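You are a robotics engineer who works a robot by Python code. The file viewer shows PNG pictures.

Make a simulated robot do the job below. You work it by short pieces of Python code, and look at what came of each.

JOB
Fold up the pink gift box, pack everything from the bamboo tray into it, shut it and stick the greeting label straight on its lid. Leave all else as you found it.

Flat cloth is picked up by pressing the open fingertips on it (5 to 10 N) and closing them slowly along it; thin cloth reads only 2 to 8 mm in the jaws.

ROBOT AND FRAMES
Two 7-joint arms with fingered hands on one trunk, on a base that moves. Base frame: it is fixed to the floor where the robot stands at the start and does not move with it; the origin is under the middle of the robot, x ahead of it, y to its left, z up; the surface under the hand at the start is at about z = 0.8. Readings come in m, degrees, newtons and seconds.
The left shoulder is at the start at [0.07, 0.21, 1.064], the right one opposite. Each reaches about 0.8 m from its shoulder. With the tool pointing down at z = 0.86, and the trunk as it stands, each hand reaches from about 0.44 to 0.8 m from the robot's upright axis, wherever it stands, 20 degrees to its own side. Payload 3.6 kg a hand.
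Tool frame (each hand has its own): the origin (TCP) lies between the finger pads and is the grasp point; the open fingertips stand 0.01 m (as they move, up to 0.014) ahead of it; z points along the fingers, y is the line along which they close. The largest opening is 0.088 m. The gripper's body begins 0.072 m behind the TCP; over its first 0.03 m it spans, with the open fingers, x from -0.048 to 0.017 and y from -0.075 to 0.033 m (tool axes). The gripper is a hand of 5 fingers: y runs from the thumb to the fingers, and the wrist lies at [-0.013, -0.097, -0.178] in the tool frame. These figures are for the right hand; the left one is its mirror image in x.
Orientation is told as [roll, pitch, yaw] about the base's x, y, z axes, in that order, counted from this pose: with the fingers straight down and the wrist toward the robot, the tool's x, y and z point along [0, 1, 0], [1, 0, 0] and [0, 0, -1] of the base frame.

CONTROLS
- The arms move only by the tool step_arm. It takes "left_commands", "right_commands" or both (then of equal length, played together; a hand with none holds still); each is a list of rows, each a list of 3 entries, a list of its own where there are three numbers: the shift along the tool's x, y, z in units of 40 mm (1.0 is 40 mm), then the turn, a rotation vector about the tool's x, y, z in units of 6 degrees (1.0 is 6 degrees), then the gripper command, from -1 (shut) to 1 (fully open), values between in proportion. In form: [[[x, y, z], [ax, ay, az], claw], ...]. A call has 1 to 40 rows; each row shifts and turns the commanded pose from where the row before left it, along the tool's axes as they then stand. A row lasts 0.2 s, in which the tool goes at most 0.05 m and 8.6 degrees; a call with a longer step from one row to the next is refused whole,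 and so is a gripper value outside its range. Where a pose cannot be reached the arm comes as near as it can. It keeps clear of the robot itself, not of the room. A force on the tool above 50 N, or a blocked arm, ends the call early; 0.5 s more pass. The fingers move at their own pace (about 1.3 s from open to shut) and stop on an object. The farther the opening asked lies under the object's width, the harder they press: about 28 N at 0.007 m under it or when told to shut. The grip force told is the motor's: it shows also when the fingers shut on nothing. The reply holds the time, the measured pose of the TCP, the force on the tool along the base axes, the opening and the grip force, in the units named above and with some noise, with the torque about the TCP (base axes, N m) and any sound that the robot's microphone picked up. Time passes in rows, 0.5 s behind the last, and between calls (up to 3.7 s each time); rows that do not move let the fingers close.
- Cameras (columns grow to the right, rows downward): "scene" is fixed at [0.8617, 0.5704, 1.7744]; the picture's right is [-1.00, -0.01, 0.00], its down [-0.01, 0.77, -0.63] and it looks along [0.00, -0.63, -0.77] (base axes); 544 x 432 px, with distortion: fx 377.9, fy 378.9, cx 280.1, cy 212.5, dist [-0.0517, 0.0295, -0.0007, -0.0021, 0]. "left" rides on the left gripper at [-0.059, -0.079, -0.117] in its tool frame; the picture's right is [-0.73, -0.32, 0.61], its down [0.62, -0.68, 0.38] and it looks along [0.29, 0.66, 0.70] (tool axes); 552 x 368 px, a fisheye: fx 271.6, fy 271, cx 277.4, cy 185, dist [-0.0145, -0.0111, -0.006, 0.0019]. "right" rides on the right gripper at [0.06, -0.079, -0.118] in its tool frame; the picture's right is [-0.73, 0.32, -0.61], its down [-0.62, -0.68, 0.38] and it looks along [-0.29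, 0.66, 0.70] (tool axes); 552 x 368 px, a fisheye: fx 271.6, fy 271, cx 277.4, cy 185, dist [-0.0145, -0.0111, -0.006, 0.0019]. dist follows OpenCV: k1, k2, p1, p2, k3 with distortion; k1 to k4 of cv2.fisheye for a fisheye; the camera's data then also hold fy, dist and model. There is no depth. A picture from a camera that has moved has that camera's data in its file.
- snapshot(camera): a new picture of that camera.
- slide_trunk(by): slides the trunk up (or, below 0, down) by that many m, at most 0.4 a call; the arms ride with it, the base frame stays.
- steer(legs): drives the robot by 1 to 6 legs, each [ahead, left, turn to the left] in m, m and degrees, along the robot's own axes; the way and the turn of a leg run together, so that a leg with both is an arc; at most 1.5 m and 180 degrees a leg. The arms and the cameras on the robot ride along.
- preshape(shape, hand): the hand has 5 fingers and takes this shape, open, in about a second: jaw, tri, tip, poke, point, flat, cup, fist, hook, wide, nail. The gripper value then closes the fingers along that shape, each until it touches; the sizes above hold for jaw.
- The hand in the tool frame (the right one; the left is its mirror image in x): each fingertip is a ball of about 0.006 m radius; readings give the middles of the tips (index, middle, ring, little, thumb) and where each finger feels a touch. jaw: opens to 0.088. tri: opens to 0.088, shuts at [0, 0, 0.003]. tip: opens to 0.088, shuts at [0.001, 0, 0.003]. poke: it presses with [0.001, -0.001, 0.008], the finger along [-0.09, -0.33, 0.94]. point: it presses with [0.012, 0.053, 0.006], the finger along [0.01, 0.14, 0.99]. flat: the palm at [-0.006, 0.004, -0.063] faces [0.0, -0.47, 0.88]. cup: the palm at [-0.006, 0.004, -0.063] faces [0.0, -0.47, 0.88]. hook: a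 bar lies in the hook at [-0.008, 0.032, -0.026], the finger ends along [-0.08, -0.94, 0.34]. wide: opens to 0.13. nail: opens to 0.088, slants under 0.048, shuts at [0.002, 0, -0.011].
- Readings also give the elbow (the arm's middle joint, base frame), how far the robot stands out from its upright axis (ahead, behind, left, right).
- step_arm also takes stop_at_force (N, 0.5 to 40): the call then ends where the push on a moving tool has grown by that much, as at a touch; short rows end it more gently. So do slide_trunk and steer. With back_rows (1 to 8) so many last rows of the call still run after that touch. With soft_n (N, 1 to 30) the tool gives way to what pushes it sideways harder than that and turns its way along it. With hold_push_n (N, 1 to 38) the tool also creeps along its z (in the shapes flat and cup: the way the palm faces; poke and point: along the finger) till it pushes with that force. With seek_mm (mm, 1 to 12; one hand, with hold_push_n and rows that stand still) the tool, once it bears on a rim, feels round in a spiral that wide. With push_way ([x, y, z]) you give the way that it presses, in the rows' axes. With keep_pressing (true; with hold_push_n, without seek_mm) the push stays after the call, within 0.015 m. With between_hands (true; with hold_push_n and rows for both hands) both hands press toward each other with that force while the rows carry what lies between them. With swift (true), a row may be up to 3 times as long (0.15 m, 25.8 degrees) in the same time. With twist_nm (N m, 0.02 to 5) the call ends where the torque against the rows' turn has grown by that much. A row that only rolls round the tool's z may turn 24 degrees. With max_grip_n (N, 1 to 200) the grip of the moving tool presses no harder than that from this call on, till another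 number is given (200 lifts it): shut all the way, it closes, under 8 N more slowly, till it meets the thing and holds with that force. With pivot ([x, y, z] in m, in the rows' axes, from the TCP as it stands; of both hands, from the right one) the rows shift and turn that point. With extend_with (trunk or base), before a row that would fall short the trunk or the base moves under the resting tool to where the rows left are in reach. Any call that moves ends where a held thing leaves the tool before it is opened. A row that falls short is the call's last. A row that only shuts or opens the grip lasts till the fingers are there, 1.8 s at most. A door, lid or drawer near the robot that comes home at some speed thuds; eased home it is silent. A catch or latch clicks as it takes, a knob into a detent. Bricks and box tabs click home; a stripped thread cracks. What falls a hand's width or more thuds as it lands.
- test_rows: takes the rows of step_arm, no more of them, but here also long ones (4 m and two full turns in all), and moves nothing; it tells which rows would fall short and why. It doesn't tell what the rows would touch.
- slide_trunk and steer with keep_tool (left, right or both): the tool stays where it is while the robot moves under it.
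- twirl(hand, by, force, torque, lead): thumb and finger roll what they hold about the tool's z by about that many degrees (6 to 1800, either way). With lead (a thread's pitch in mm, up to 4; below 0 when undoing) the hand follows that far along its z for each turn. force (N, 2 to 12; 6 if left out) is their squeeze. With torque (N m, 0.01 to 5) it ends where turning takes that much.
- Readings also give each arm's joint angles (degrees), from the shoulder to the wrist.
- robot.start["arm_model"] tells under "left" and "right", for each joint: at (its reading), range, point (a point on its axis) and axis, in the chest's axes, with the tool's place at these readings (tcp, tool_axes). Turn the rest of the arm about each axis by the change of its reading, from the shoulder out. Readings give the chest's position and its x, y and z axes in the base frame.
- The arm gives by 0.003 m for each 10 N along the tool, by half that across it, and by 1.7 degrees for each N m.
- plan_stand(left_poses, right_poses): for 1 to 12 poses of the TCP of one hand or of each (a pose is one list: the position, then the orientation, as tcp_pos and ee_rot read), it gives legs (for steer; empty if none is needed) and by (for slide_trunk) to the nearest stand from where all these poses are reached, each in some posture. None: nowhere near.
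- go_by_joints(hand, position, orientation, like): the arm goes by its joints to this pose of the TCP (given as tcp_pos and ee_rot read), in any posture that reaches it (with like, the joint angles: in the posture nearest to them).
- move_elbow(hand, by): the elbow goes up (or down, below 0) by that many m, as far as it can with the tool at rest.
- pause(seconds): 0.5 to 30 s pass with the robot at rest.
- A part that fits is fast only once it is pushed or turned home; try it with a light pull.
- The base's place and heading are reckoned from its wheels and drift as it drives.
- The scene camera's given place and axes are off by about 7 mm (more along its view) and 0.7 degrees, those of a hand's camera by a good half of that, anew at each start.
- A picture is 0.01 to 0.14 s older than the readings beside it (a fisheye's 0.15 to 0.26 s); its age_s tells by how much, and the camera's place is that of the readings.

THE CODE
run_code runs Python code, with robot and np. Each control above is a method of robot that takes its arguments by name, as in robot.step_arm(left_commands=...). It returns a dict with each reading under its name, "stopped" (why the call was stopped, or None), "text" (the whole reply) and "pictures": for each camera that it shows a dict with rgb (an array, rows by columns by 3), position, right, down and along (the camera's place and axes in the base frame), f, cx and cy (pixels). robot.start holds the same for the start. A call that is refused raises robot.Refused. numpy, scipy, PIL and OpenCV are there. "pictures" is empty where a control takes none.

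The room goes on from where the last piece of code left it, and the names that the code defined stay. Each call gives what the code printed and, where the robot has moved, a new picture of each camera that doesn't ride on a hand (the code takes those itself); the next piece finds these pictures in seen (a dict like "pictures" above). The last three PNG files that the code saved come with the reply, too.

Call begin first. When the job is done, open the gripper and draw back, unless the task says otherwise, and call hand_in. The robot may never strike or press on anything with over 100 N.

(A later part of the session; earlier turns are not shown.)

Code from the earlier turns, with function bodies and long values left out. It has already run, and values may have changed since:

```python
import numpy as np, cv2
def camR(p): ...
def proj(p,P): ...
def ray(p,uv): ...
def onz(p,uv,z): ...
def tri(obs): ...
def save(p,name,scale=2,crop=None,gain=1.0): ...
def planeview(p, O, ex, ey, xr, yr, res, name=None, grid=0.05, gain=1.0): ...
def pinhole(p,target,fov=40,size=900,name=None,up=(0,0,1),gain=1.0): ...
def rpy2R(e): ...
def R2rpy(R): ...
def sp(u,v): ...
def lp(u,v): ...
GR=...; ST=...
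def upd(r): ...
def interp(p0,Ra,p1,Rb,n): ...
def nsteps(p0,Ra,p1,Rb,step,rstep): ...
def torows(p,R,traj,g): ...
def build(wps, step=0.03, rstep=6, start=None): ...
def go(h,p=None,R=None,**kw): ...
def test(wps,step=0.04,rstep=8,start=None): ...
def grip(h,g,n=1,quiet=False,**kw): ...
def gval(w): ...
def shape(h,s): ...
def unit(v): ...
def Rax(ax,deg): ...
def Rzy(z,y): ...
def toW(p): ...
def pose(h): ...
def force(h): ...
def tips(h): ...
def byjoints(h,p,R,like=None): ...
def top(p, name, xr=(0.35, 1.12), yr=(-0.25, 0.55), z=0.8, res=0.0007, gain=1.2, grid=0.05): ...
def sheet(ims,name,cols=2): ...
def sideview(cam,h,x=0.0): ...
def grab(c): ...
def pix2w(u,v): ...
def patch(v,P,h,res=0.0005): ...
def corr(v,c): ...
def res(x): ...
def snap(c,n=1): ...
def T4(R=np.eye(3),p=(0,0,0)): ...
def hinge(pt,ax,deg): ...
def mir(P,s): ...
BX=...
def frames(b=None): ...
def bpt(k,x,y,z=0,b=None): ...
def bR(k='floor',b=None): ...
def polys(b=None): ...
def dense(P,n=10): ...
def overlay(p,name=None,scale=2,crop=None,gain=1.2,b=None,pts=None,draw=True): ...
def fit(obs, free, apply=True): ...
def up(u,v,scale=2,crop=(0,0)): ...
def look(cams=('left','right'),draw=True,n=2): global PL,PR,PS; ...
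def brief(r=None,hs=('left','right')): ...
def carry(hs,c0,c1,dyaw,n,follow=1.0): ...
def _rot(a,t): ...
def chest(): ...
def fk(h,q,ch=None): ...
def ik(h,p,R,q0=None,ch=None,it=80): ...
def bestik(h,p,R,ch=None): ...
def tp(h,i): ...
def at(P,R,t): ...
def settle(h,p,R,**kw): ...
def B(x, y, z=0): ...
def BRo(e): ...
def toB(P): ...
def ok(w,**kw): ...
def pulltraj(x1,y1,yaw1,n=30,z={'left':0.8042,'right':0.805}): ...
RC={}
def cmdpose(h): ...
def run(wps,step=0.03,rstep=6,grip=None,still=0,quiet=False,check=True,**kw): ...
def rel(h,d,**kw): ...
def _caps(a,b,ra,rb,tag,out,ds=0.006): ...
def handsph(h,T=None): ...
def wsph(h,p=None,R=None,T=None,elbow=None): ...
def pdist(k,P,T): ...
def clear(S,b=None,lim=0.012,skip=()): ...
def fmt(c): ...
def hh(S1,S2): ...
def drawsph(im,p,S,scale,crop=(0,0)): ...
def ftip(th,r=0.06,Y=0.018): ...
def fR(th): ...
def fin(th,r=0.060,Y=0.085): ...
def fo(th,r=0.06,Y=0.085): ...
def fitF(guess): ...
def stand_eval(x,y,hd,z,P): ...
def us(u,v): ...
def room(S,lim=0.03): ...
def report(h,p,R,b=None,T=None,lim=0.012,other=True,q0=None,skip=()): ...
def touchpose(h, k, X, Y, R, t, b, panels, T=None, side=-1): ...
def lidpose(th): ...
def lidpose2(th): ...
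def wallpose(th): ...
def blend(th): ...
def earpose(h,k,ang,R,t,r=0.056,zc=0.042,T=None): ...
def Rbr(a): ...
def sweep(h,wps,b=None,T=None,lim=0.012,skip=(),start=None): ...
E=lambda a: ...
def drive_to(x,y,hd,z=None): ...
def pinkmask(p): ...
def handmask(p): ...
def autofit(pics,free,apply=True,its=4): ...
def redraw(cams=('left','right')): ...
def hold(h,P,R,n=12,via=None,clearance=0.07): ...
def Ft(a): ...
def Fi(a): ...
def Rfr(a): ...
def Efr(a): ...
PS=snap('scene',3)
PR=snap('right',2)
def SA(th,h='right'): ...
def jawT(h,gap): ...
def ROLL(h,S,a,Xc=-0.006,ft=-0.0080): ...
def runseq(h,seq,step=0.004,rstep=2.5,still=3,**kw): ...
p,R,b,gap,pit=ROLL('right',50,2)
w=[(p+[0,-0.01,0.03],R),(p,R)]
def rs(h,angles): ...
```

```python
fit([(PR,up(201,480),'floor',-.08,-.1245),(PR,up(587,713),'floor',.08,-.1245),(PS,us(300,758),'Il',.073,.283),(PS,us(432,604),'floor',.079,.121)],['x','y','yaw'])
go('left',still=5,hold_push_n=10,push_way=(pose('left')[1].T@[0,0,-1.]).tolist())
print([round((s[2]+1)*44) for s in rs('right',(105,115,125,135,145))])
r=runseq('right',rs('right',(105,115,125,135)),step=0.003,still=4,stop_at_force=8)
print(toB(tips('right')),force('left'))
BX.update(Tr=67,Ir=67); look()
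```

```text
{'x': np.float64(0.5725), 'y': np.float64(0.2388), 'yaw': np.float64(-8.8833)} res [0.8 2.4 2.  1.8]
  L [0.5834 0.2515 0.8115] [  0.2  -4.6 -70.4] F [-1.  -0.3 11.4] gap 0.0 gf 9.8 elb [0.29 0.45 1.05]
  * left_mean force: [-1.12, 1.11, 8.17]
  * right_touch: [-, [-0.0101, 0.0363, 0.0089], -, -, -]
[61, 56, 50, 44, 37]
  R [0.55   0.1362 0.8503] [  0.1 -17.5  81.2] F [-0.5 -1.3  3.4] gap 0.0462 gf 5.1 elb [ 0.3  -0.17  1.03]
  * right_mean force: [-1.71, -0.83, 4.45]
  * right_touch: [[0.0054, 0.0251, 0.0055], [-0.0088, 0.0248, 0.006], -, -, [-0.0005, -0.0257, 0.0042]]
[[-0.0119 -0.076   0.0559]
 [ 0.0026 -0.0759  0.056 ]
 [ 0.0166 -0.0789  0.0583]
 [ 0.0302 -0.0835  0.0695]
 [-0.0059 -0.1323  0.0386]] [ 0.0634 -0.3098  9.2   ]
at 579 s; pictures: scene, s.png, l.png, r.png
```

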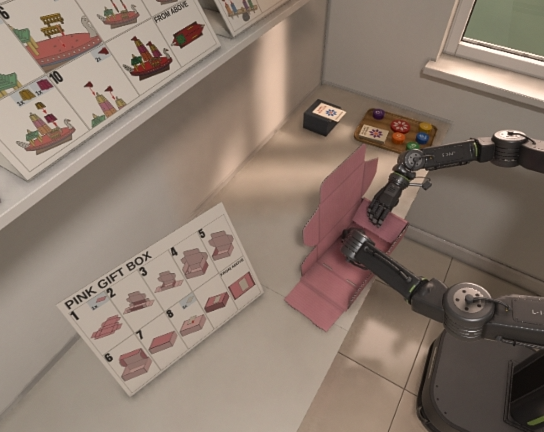

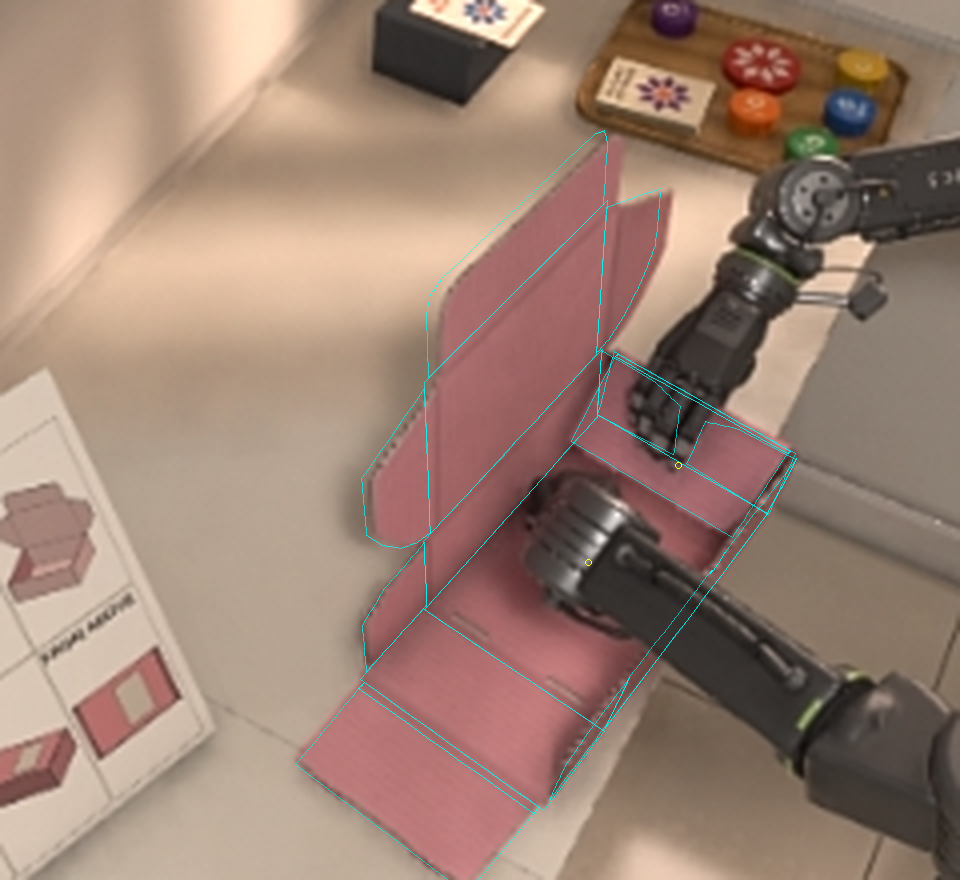

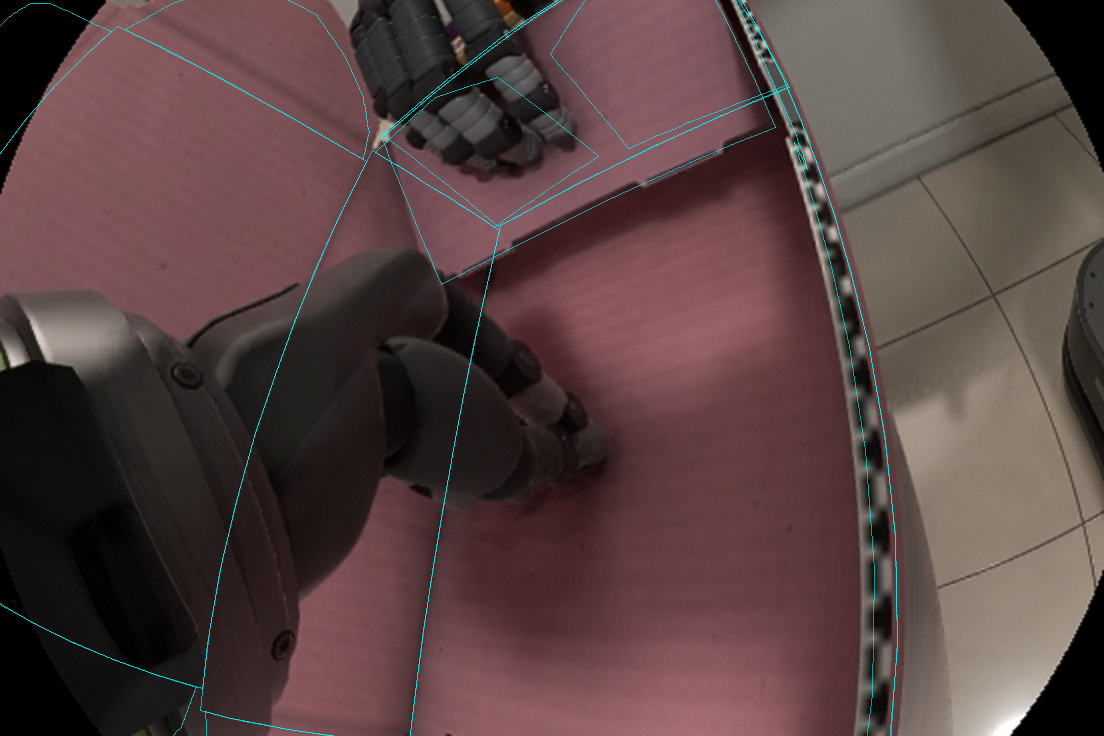

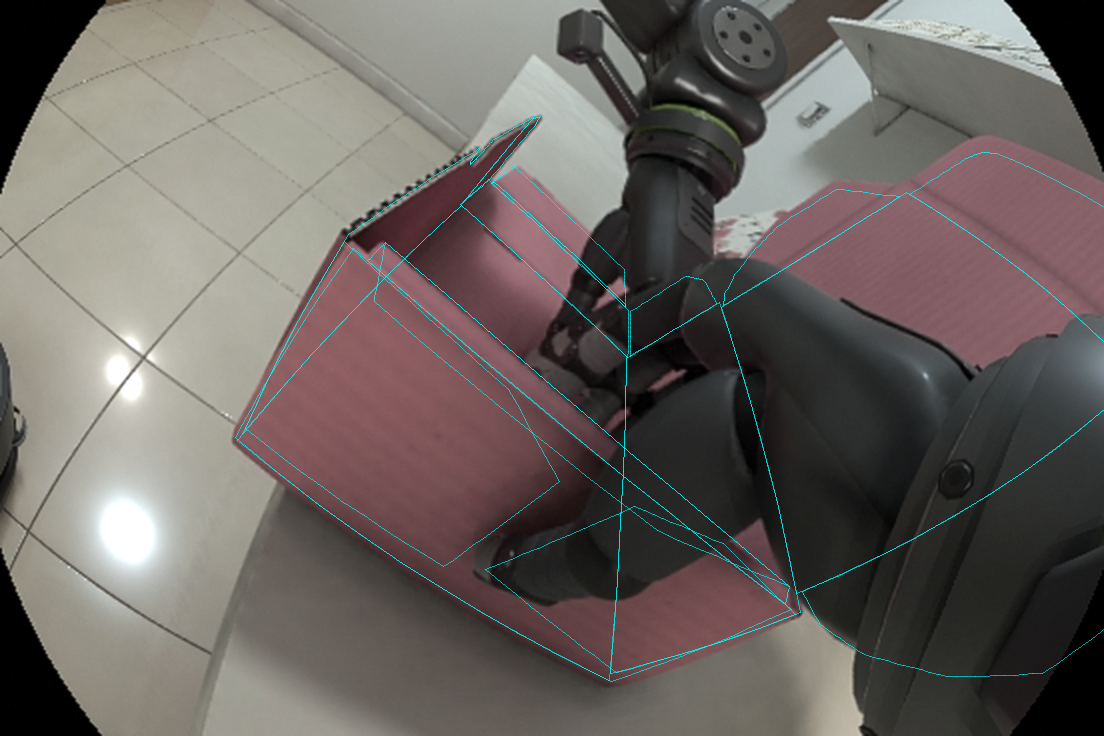

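```python
import inspect
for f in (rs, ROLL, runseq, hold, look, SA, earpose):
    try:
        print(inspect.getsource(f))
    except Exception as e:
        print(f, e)
print(BX)
print(pose('left'), pose('right'))
import os
print(os.getcwd(), os.listdir('.'))
```

```text
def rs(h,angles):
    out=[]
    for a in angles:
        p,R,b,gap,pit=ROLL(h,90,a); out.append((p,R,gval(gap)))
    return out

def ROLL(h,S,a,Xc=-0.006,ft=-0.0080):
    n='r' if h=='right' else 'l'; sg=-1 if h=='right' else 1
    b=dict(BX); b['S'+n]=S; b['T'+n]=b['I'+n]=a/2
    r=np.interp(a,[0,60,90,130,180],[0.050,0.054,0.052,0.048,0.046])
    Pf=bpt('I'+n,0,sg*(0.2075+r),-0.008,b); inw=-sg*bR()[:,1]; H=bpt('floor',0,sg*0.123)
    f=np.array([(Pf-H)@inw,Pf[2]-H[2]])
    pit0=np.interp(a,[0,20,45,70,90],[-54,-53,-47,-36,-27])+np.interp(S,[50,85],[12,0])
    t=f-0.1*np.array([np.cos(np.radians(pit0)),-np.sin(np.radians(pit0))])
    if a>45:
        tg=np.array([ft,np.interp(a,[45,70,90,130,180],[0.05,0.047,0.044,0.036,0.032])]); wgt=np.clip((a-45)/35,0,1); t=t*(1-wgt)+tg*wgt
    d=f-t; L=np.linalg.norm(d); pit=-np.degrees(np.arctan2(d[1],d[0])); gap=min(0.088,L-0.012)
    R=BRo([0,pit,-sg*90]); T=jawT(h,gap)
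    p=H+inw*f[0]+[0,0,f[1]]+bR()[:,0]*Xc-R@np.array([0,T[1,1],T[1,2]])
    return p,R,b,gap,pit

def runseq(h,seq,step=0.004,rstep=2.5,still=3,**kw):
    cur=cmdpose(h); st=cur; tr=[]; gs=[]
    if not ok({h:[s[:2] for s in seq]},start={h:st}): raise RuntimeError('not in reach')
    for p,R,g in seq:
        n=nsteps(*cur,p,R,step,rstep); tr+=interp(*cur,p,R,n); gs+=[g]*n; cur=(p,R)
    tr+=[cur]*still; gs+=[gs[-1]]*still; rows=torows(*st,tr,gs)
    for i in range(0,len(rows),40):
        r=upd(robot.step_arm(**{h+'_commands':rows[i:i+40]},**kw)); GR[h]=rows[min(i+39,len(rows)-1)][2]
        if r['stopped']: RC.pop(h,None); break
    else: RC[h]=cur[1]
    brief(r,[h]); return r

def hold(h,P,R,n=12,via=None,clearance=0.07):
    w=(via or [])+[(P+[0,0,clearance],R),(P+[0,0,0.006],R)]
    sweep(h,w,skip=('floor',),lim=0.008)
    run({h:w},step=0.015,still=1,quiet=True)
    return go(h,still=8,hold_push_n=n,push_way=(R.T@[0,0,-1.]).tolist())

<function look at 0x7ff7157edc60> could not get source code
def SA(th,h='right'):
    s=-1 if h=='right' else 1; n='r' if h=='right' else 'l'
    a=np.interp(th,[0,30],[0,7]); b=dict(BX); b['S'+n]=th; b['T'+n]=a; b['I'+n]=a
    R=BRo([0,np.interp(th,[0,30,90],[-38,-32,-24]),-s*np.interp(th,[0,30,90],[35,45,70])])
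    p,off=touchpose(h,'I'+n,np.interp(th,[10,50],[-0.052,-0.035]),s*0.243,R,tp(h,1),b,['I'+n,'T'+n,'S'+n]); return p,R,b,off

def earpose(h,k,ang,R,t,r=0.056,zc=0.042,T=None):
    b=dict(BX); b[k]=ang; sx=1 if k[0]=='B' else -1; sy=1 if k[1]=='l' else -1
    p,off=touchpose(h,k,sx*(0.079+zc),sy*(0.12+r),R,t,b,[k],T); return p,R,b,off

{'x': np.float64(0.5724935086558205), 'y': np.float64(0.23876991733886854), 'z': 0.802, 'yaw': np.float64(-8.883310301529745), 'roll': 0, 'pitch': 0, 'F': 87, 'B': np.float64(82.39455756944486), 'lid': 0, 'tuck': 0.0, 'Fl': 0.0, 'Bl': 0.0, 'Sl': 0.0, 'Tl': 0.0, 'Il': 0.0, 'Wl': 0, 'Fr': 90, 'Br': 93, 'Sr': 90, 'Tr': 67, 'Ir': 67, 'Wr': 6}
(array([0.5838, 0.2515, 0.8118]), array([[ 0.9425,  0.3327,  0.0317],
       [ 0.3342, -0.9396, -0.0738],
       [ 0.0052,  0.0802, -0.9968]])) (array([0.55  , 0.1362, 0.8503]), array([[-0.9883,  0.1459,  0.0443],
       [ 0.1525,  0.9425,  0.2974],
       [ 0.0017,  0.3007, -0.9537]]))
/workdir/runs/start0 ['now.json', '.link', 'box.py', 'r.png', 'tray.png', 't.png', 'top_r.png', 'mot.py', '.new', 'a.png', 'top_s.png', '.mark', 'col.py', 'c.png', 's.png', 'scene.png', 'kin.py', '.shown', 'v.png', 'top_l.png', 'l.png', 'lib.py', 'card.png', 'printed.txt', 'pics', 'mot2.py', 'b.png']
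at 579 s; pictures: none, as the robot has not moved
```

```python
r=runseq('right', rs('right',(145,155,165)), step=0.003, still=4, stop_at_force=8)
BX['Tr']=BX['Ir']=82
brief(r,['left'])
look()
```

```text
R [0.5508 0.124  0.8401] [-0.2 -4.3 81.3] F [-2.6 -3.9  0.6] gap 0.0217 gf 5.7 elb [ 0.31 -0.16  1.06]
  * right_mean force: [-3.71, -3.06, 1.7]
  * right_touch: [[0.0048, 0.0111, 0.003], [-0.0085, 0.0102, 0.0034], -, -, [0.0012, -0.0115, 0.0019]]
  L [0.5839 0.2517 0.8115] [  0.3  -4.5 -70.5] F [0.4 0.  9. ] gap 0.0 gf 10.0 elb [0.29 0.45 1.05]
  * left_mean force: [0.64, 0.9, 9.34]
  * right_touch: [[0.0048, 0.0111, 0.003], [-0.0085, 0.0102, 0.0034], -, -, [0.0012, -0.0115, 0.0019]]
at 581 s; pictures: scene, s.png, l.png, r.png
```

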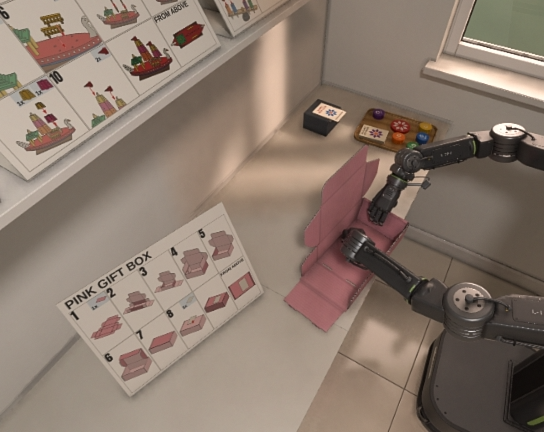

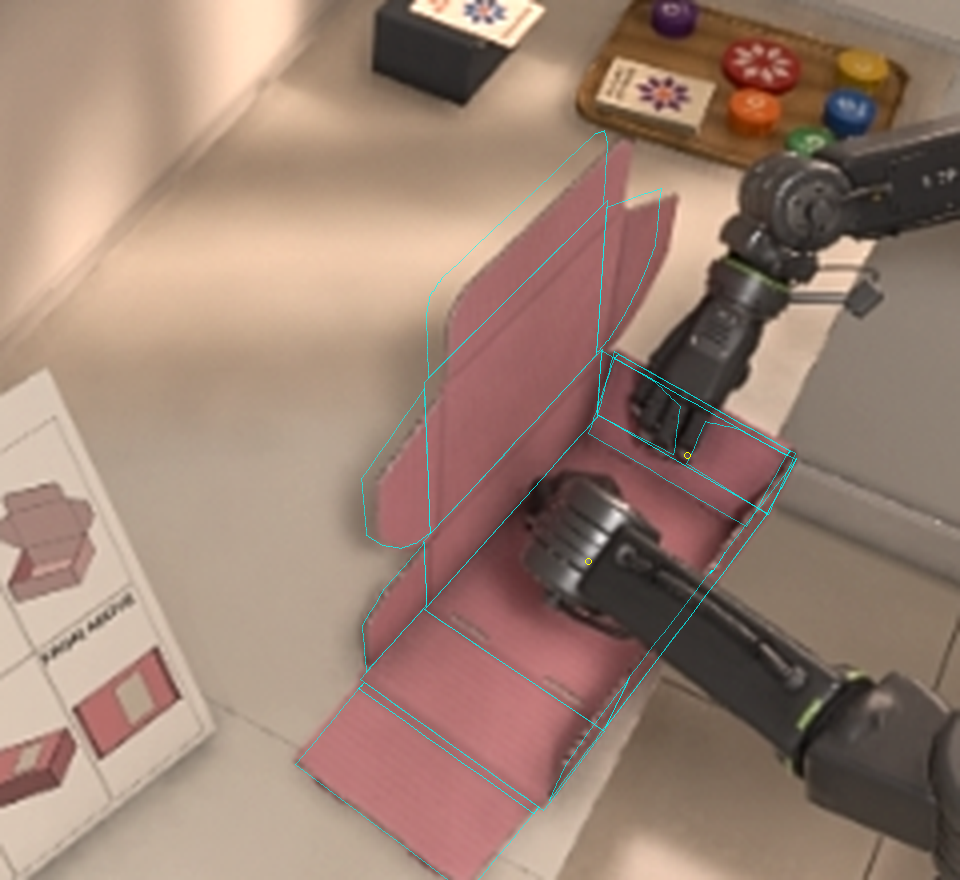

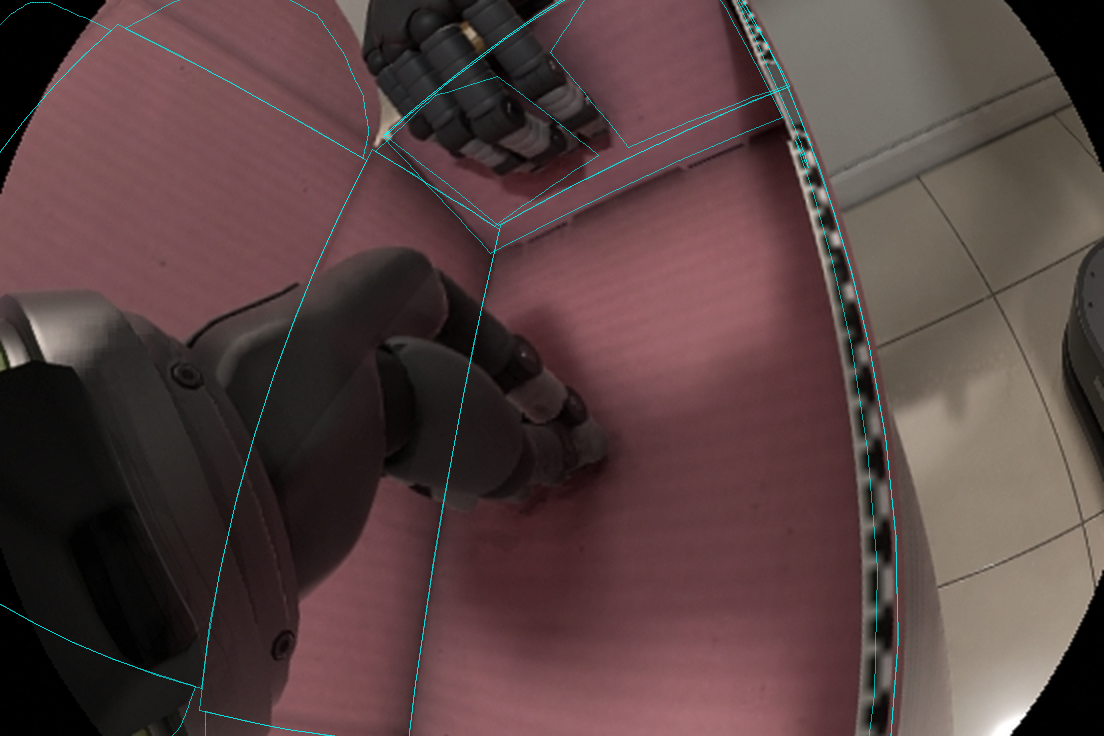

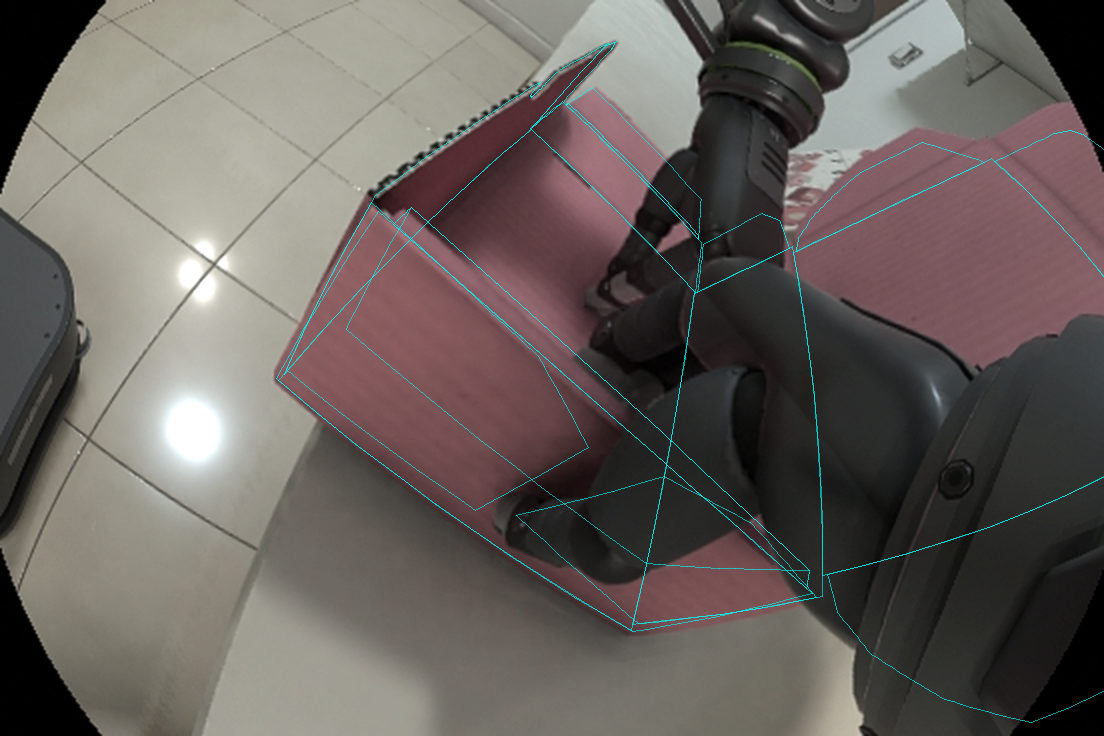

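```python
r=runseq('right', rs('right',(172,178)), step=0.003, still=4, stop_at_force=8)
BX['Tr']=BX['Ir']=89
brief(r,['left'])
r=grip('right',-1,4)
print(r['text'])
look(draw=False)
```

```text
R [0.5502 0.1234 0.8403] [-0.4 -1.  81.5] F [1.4 4.6 5.8] gap 0.0171 gf 20.0 elb [ 0.31 -0.15  1.07]
  * right_mean force: [3.66, 2.92, 5.46]
  * right_touch: [[0.0048, 0.0119, 0.0041], [-0.0111, 0.012, 0.0041], [-0.023, 0.0113, 0.0014], -, [0.0002, -0.0111, 0.0011]]
  L [0.584  0.2532 0.8126] [  0.3  -4.6 -70.6] F [ 0.3 -1.2  9.5] gap 0.0 gf 9.9 elb [0.29 0.45 1.05]
  * left_mean force: [-0.7, -0.97, 9.38]
  * right_touch: [[0.0048, 0.0119, 0.0041], [-0.0111, 0.012, 0.0041], [-0.023, 0.0113, 0.0014], -, [0.0002, -0.0111, 0.0011]]
  R [0.5503 0.1232 0.8404] [-0.4 -1.  81.5] F [2.6 4.1 5.9] gap 0.0164 gf 22.2 elb [ 0.31 -0.15  1.07]
  * left_touch: [-, [0.006, 0.0013, 0.0045], -, -, -]
  * right_mean force: [4.27, 3.46, 5.24]
  * right_touch: [[0.0038, 0.0123, 0.0041], [-0.01, 0.0136, 0.0044], [-0.0233, 0.0109, 0.0008], [-0.0365, 0.0074, -0.0093], [-0.0001, -0.0107, 0.002]]
time: 584.4
left_tcp_pos: [0.6314, -0.073, 0.8114]
left_ee_rot: [0.2, -4.6, -100.6]
left_wrist_force: [-1.3, -2.5, 9.8]
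left_mean force: [-0.61, -1.16, 9.62]
left_moment: [-0.01, 0.03, -0.03]
left_finger_gap: 0.0
left_grip_force: 9.5
left_shape: jaw
left_fingertips: [[-0.0063, -0.0002, 0.0024], [0.0102, 0.0021, 0.0019], [0.023, 0.0032, 0.0008], [0.0358, 0.0032, -0.0109], [0.0027, 0.0021, 0.0021]]
left_touch: [-, [0.006, 0.0013, 0.0045], -, -, -]
left_joint angles: [74.3, 15.4, -89.8, 43.2, 120.2, -51.3, -64.2]
left_elbow: [0.4725, 0.2451, 1.0529]
right_tcp_pos: [0.5382, -0.1685, 0.8404]
right_ee_rot: [-0.4, -1.0, 51.5]
right_wrist_force: [4.3, 2.2, 5.9]
right_mean force: [4.27, 3.46, 5.24]
right_moment: [0.12, -0.18, 0.1]
right_finger_gap: 0.0164
right_grip_force: 22.2
right_shape: jaw
right_fingertips: [[0.004, 0.0147, 0.0036], [-0.0091, 0.0154, 0.0025], [-0.0227, 0.0146, -0.0009], [-0.036, 0.0125, -0.0107], [-0.0002, -0.0132, 0.0023]]
right_touch: [[0.0038, 0.0123, 0.0041], [-0.01, 0.0136, 0.0044], [-0.0233, 0.0109, 0.0008], [-0.0365, 0.0074, -0.0093], [-0.0001, -0.0107, 0.002]]
right_joint angles: [74.1, 30.1, -84.8, 68.2, -73.9, 53.9, 130.5]
right_elbow: [0.1965, -0.2887, 1.0662]
right joints allow a turn about the tool's z of: [20.0, -30.0]
trunk travel left (down, up): [-0.673, 0.267]
robot x, y, heading: [0.0291, 0.1625, -25.1]
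stands out: [0.696, 0.267, 0.327, 0.407]
chest position: [0.0348, 0.1632, 1.1359]
chest axes: [[0.9037, -0.4282, -0.002], [0.4282, 0.9037, -0.0003], [0.0019, -0.0006, 1.0]]
at 585 s; pictures: scene, s.png, l.png, r.png
```

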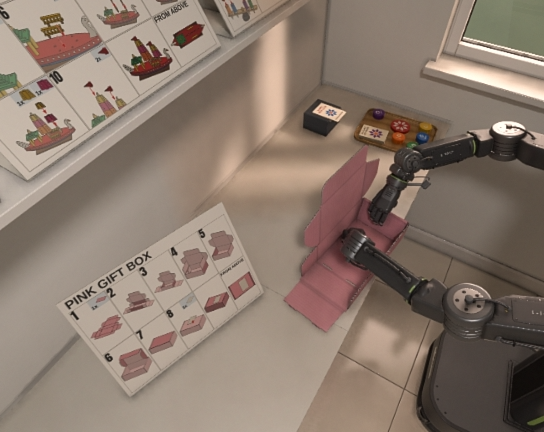

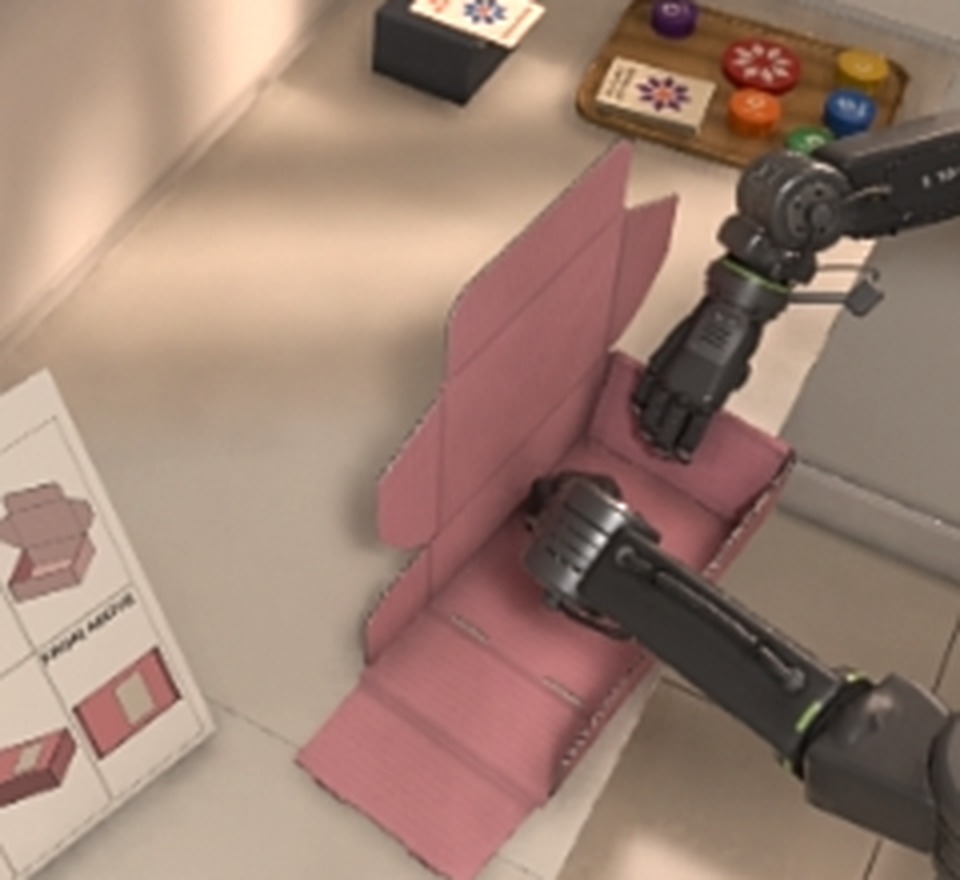

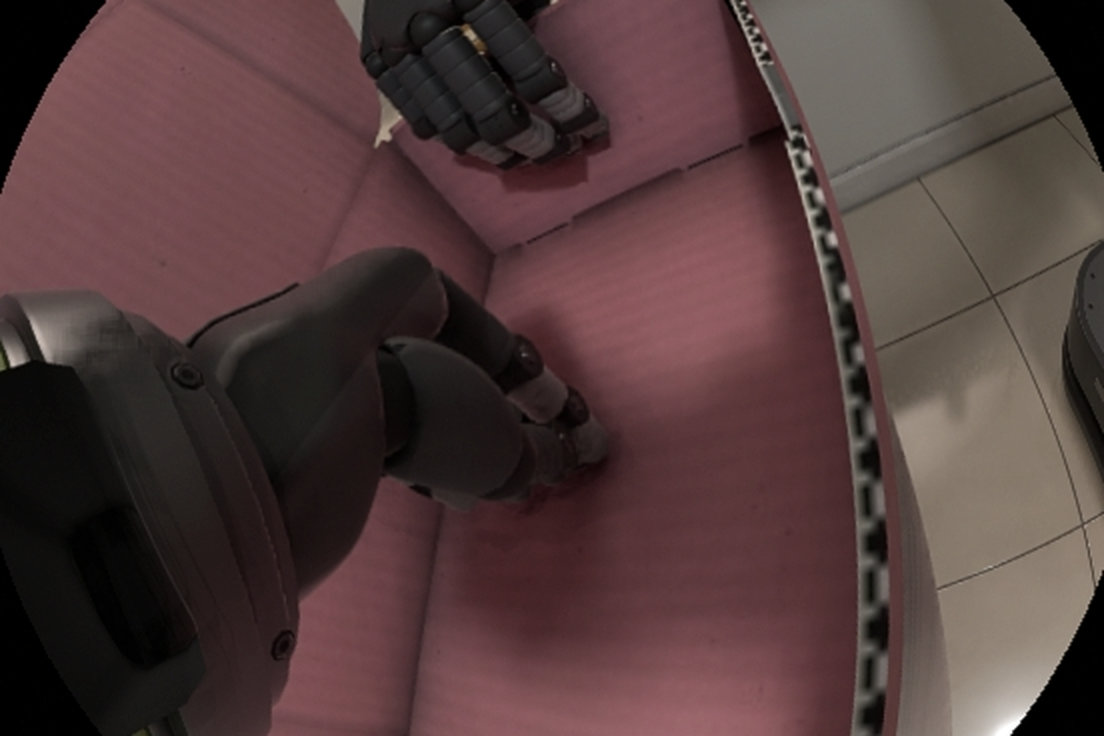

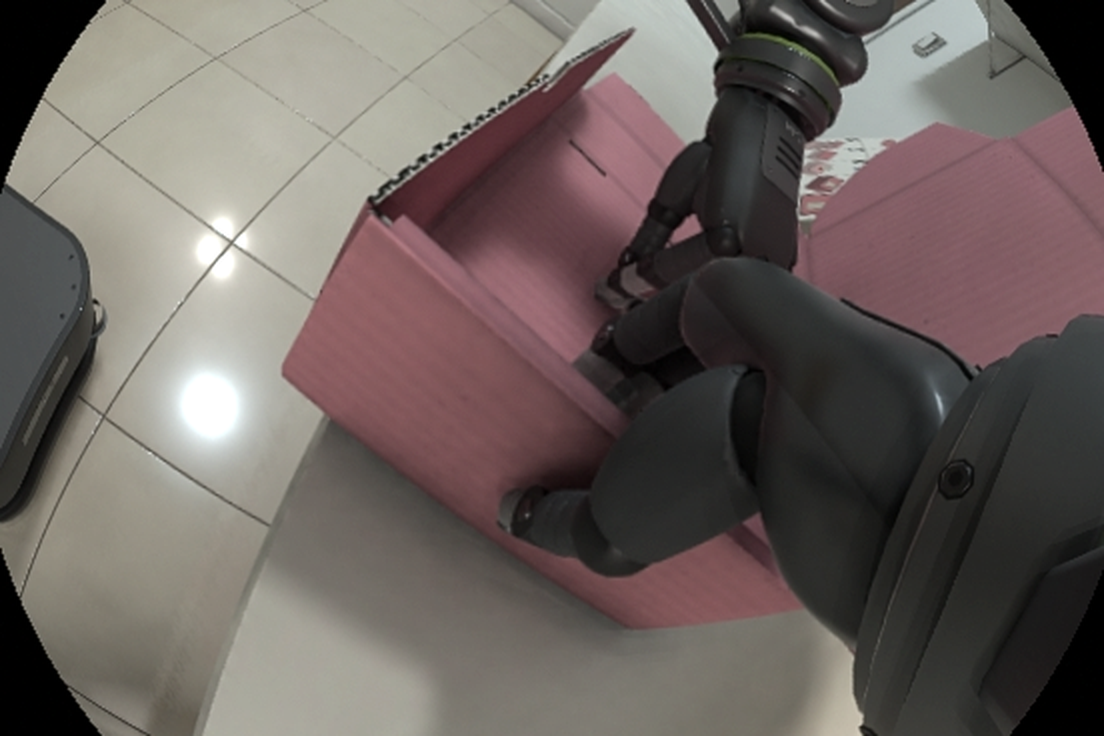

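```python
PL=snap('left',4); PR=snap('right',4)
im1=overlay(PL,None,5,(180,20,410,150),gain=2.0,draw=False)
im2=overlay(PL,None,5,(180,20,410,150),gain=2.0,draw=True,pts=[bpt('floor',x,-0.1165) for x in(-0.055,-0.03,0.03,0.055)])
sheet([im1,im2],'a.png',1)
overlay(PR,'b.png',5,(130,70,350,290),gain=1.6,draw=False)
print([toB(t) for t in tips('right')])
```

```text
[array([-0.0081, -0.1029,  0.037 ]), array([ 0.005 , -0.1021,  0.0382]), array([ 0.0186, -0.1029,  0.0417]), array([ 0.0318, -0.1051,  0.0516]), array([-0.0037, -0.1308,  0.0379])]
at 585 s; pictures: a.png, b.png
```

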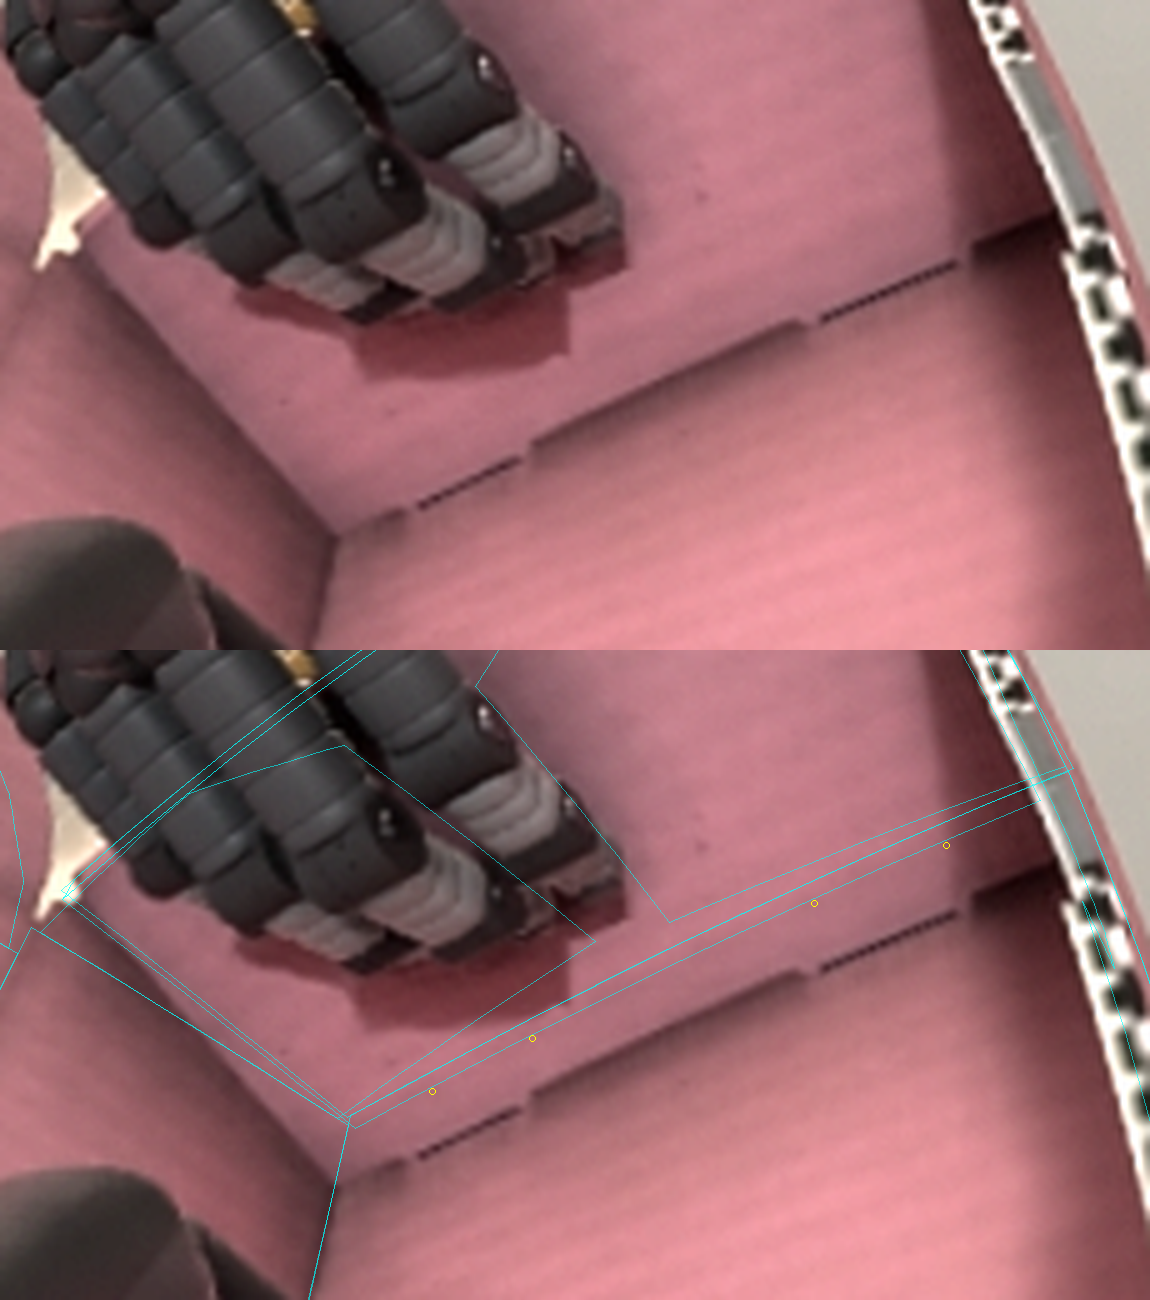

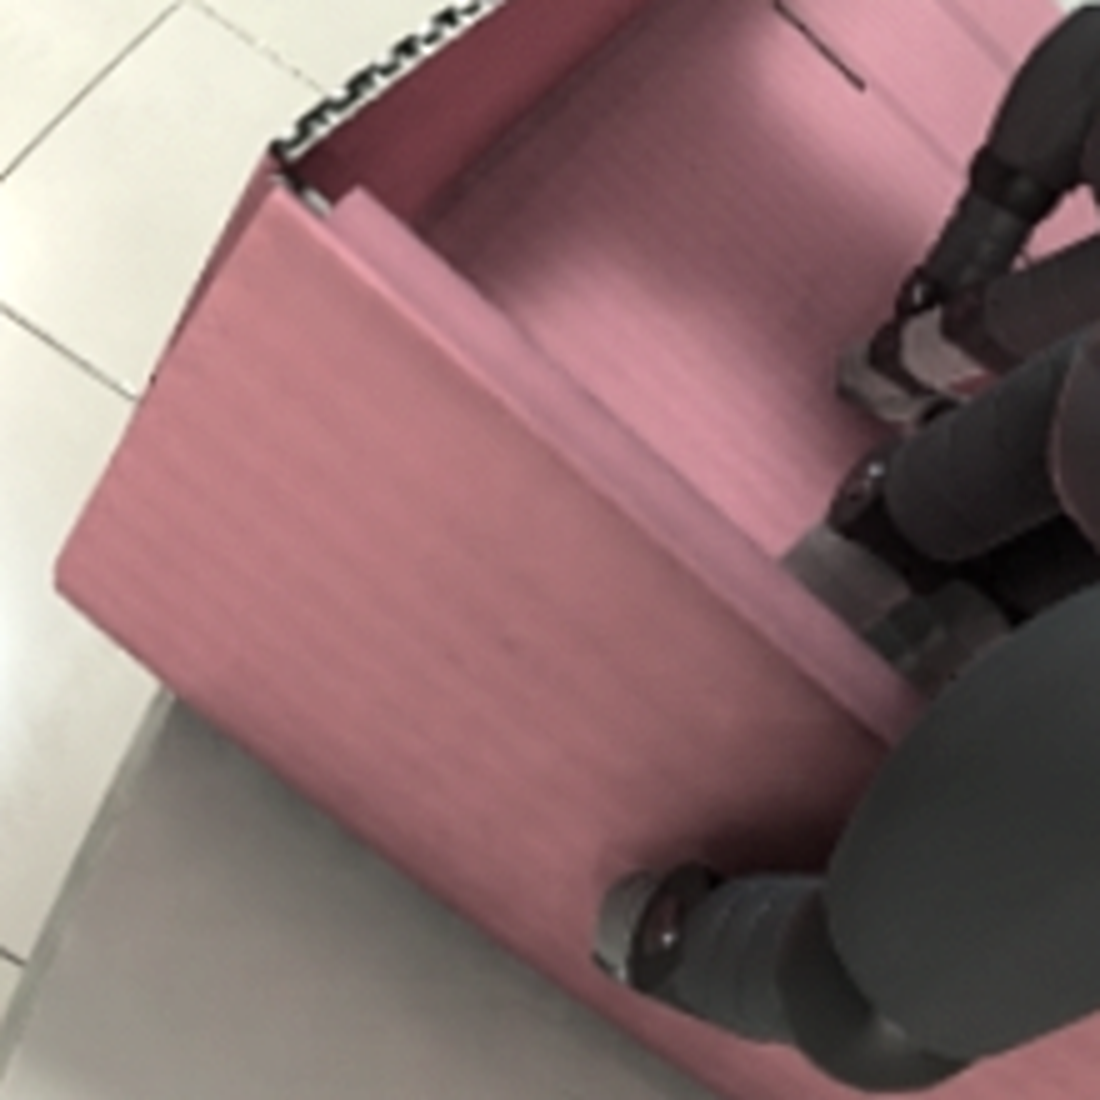

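```python
p,R=cmdpose('right')
th=p+R@np.array([0,-0.0107,0.002])
def step_roll(dpitch,dz,dy=0):
    p,R=cmdpose('right'); t=np.array([0,-0.010,0.002]); P=p+R@t+[0,0,dz]+bR()[:,1]*dy
    R2=Rax(bR()[:,0],dpitch)@R
    r=go('right',P-R2@t,R2,step=0.001,rstep=1.0,still=3); print(np.round(toB(tips('right')),4).tolist()); return r
r=step_roll(0,0.002,0.0005)
r=step_roll(3,0.0,0.0)
r=step_roll(3,0.0,0.0)
```

```text
R [0.5499 0.1231 0.8407] [-0.3 -0.8 81.3] F [3.5 3.6 1.2] gap 0.0164 gf 21.9 elb [ 0.31 -0.15  1.06]
  * right_mean force: [4.67, 1.31, 1.0]
  * right_touch: [[0.0037, 0.0119, 0.0037], [-0.0101, 0.0115, 0.0057], [-0.0227, 0.0109, 0.0009], [-0.0357, 0.0076, -0.0086], [0.0001, -0.0102, 0.0029]]
[[-0.0084, -0.1031, 0.0373], [0.0045, -0.1027, 0.0379], [0.0182, -0.1031, 0.0419], [0.0315, -0.1053, 0.0518], [-0.0042, -0.131, 0.0382]]
  R [0.5488 0.1233 0.8409] [ 0.  -3.4 81.2] F [2.2 4.3 1.8] gap 0.0166 gf 22.3 elb [ 0.31 -0.16  1.06]
  * right_mean force: [4.6, 2.37, 0.81]
  * right_touch: [[0.0033, 0.0116, 0.0043], [-0.0092, 0.0122, 0.0035], [-0.0229, 0.0106, 0.0011], [-0.0358, 0.0076, -0.0096], [0.0002, -0.0106, 0.0019]]
[[-0.0096, -0.1029, 0.0382], [0.0033, -0.1026, 0.0387], [0.0174, -0.102, 0.0416], [0.0304, -0.1058, 0.0523], [-0.0054, -0.1308, 0.0378]]
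  R [0.5487 0.1228 0.8408] [ 0.1 -6.4 81.4] F [0.9 1.6 0.9] gap 0.0154 gf 22.0 elb [ 0.31 -0.16  1.05]
  * right_mean force: [2.27, 0.43, 0.82]
  * right_touch: [[0.0044, 0.0101, 0.0023], [-0.0094, 0.0101, 0.0032], [-0.0228, 0.009, 0.0004], [-0.0362, 0.0079, -0.0086], [0.0, -0.0103, 0.0018]]
[[-0.0103, -0.1049, 0.0395], [0.0031, -0.1039, 0.039], [0.0166, -0.1039, 0.0433], [0.0316, -0.1084, 0.0525], [-0.0058, -0.1305, 0.0369]]
at 591 s; pictures: scene
```

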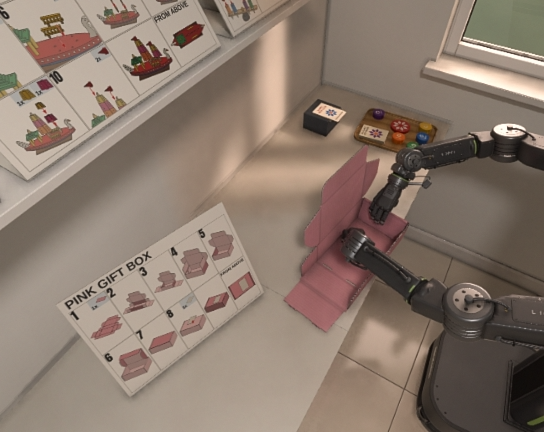

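```python
r=step_roll(3,0.001,-0.0005)
r=step_roll(3,0.0005,-0.0005)
PL=snap('left',3); overlay(PL,'a.png',5,(180,20,410,150),gain=2.0,draw=False)
PR=snap('right',3); overlay(PR,'b.png',5,(130,70,350,290),gain=1.6,draw=False)
```

```text
R [0.5483 0.1222 0.8403] [ 0.1 -9.3 81.4] F [-1.1 -0.6  0.1] gap 0.0143 gf 22.2 elb [ 0.3  -0.17  1.04]
  * right_mean force: [0.08, -0.51, 0.13]
  * right_touch: [[0.0054, 0.0082, 0.0032], [-0.0092, 0.0086, 0.0017], [-0.0228, 0.0077, -0.0014], [-0.0358, 0.0078, -0.0101], [0.0003, -0.0085, 0.0027]]
[[-0.0116, -0.1065, 0.039], [0.0028, -0.1064, 0.0393], [0.0168, -0.1063, 0.0426], [0.0296, -0.1098, 0.0513], [-0.0068, -0.1303, 0.036]]
  R [0.5473 0.1223 0.8432] [  0.1 -12.2  81.5] F [ 0.1 -0.9 -0.6] gap 0.0126 gf 22.8 elb [ 0.3  -0.17  1.04]
  * right_mean force: [-1.13, -0.05, 0.09]
  * right_touch: [[0.0047, 0.0064, 0.002], [-0.0096, 0.0074, 0.0031], [-0.0218, 0.0069, -0.0004], [-0.0358, 0.0072, -0.0106], [0.0001, -0.0072, 0.0031]]
[[-0.0119, -0.1074, 0.0427], [0.0032, -0.1083, 0.043], [0.0151, -0.1083, 0.0461], [0.0286, -0.1103, 0.0547], [-0.0074, -0.1295, 0.0386]]
at 596 s; pictures: scene, a.png, b.png
```

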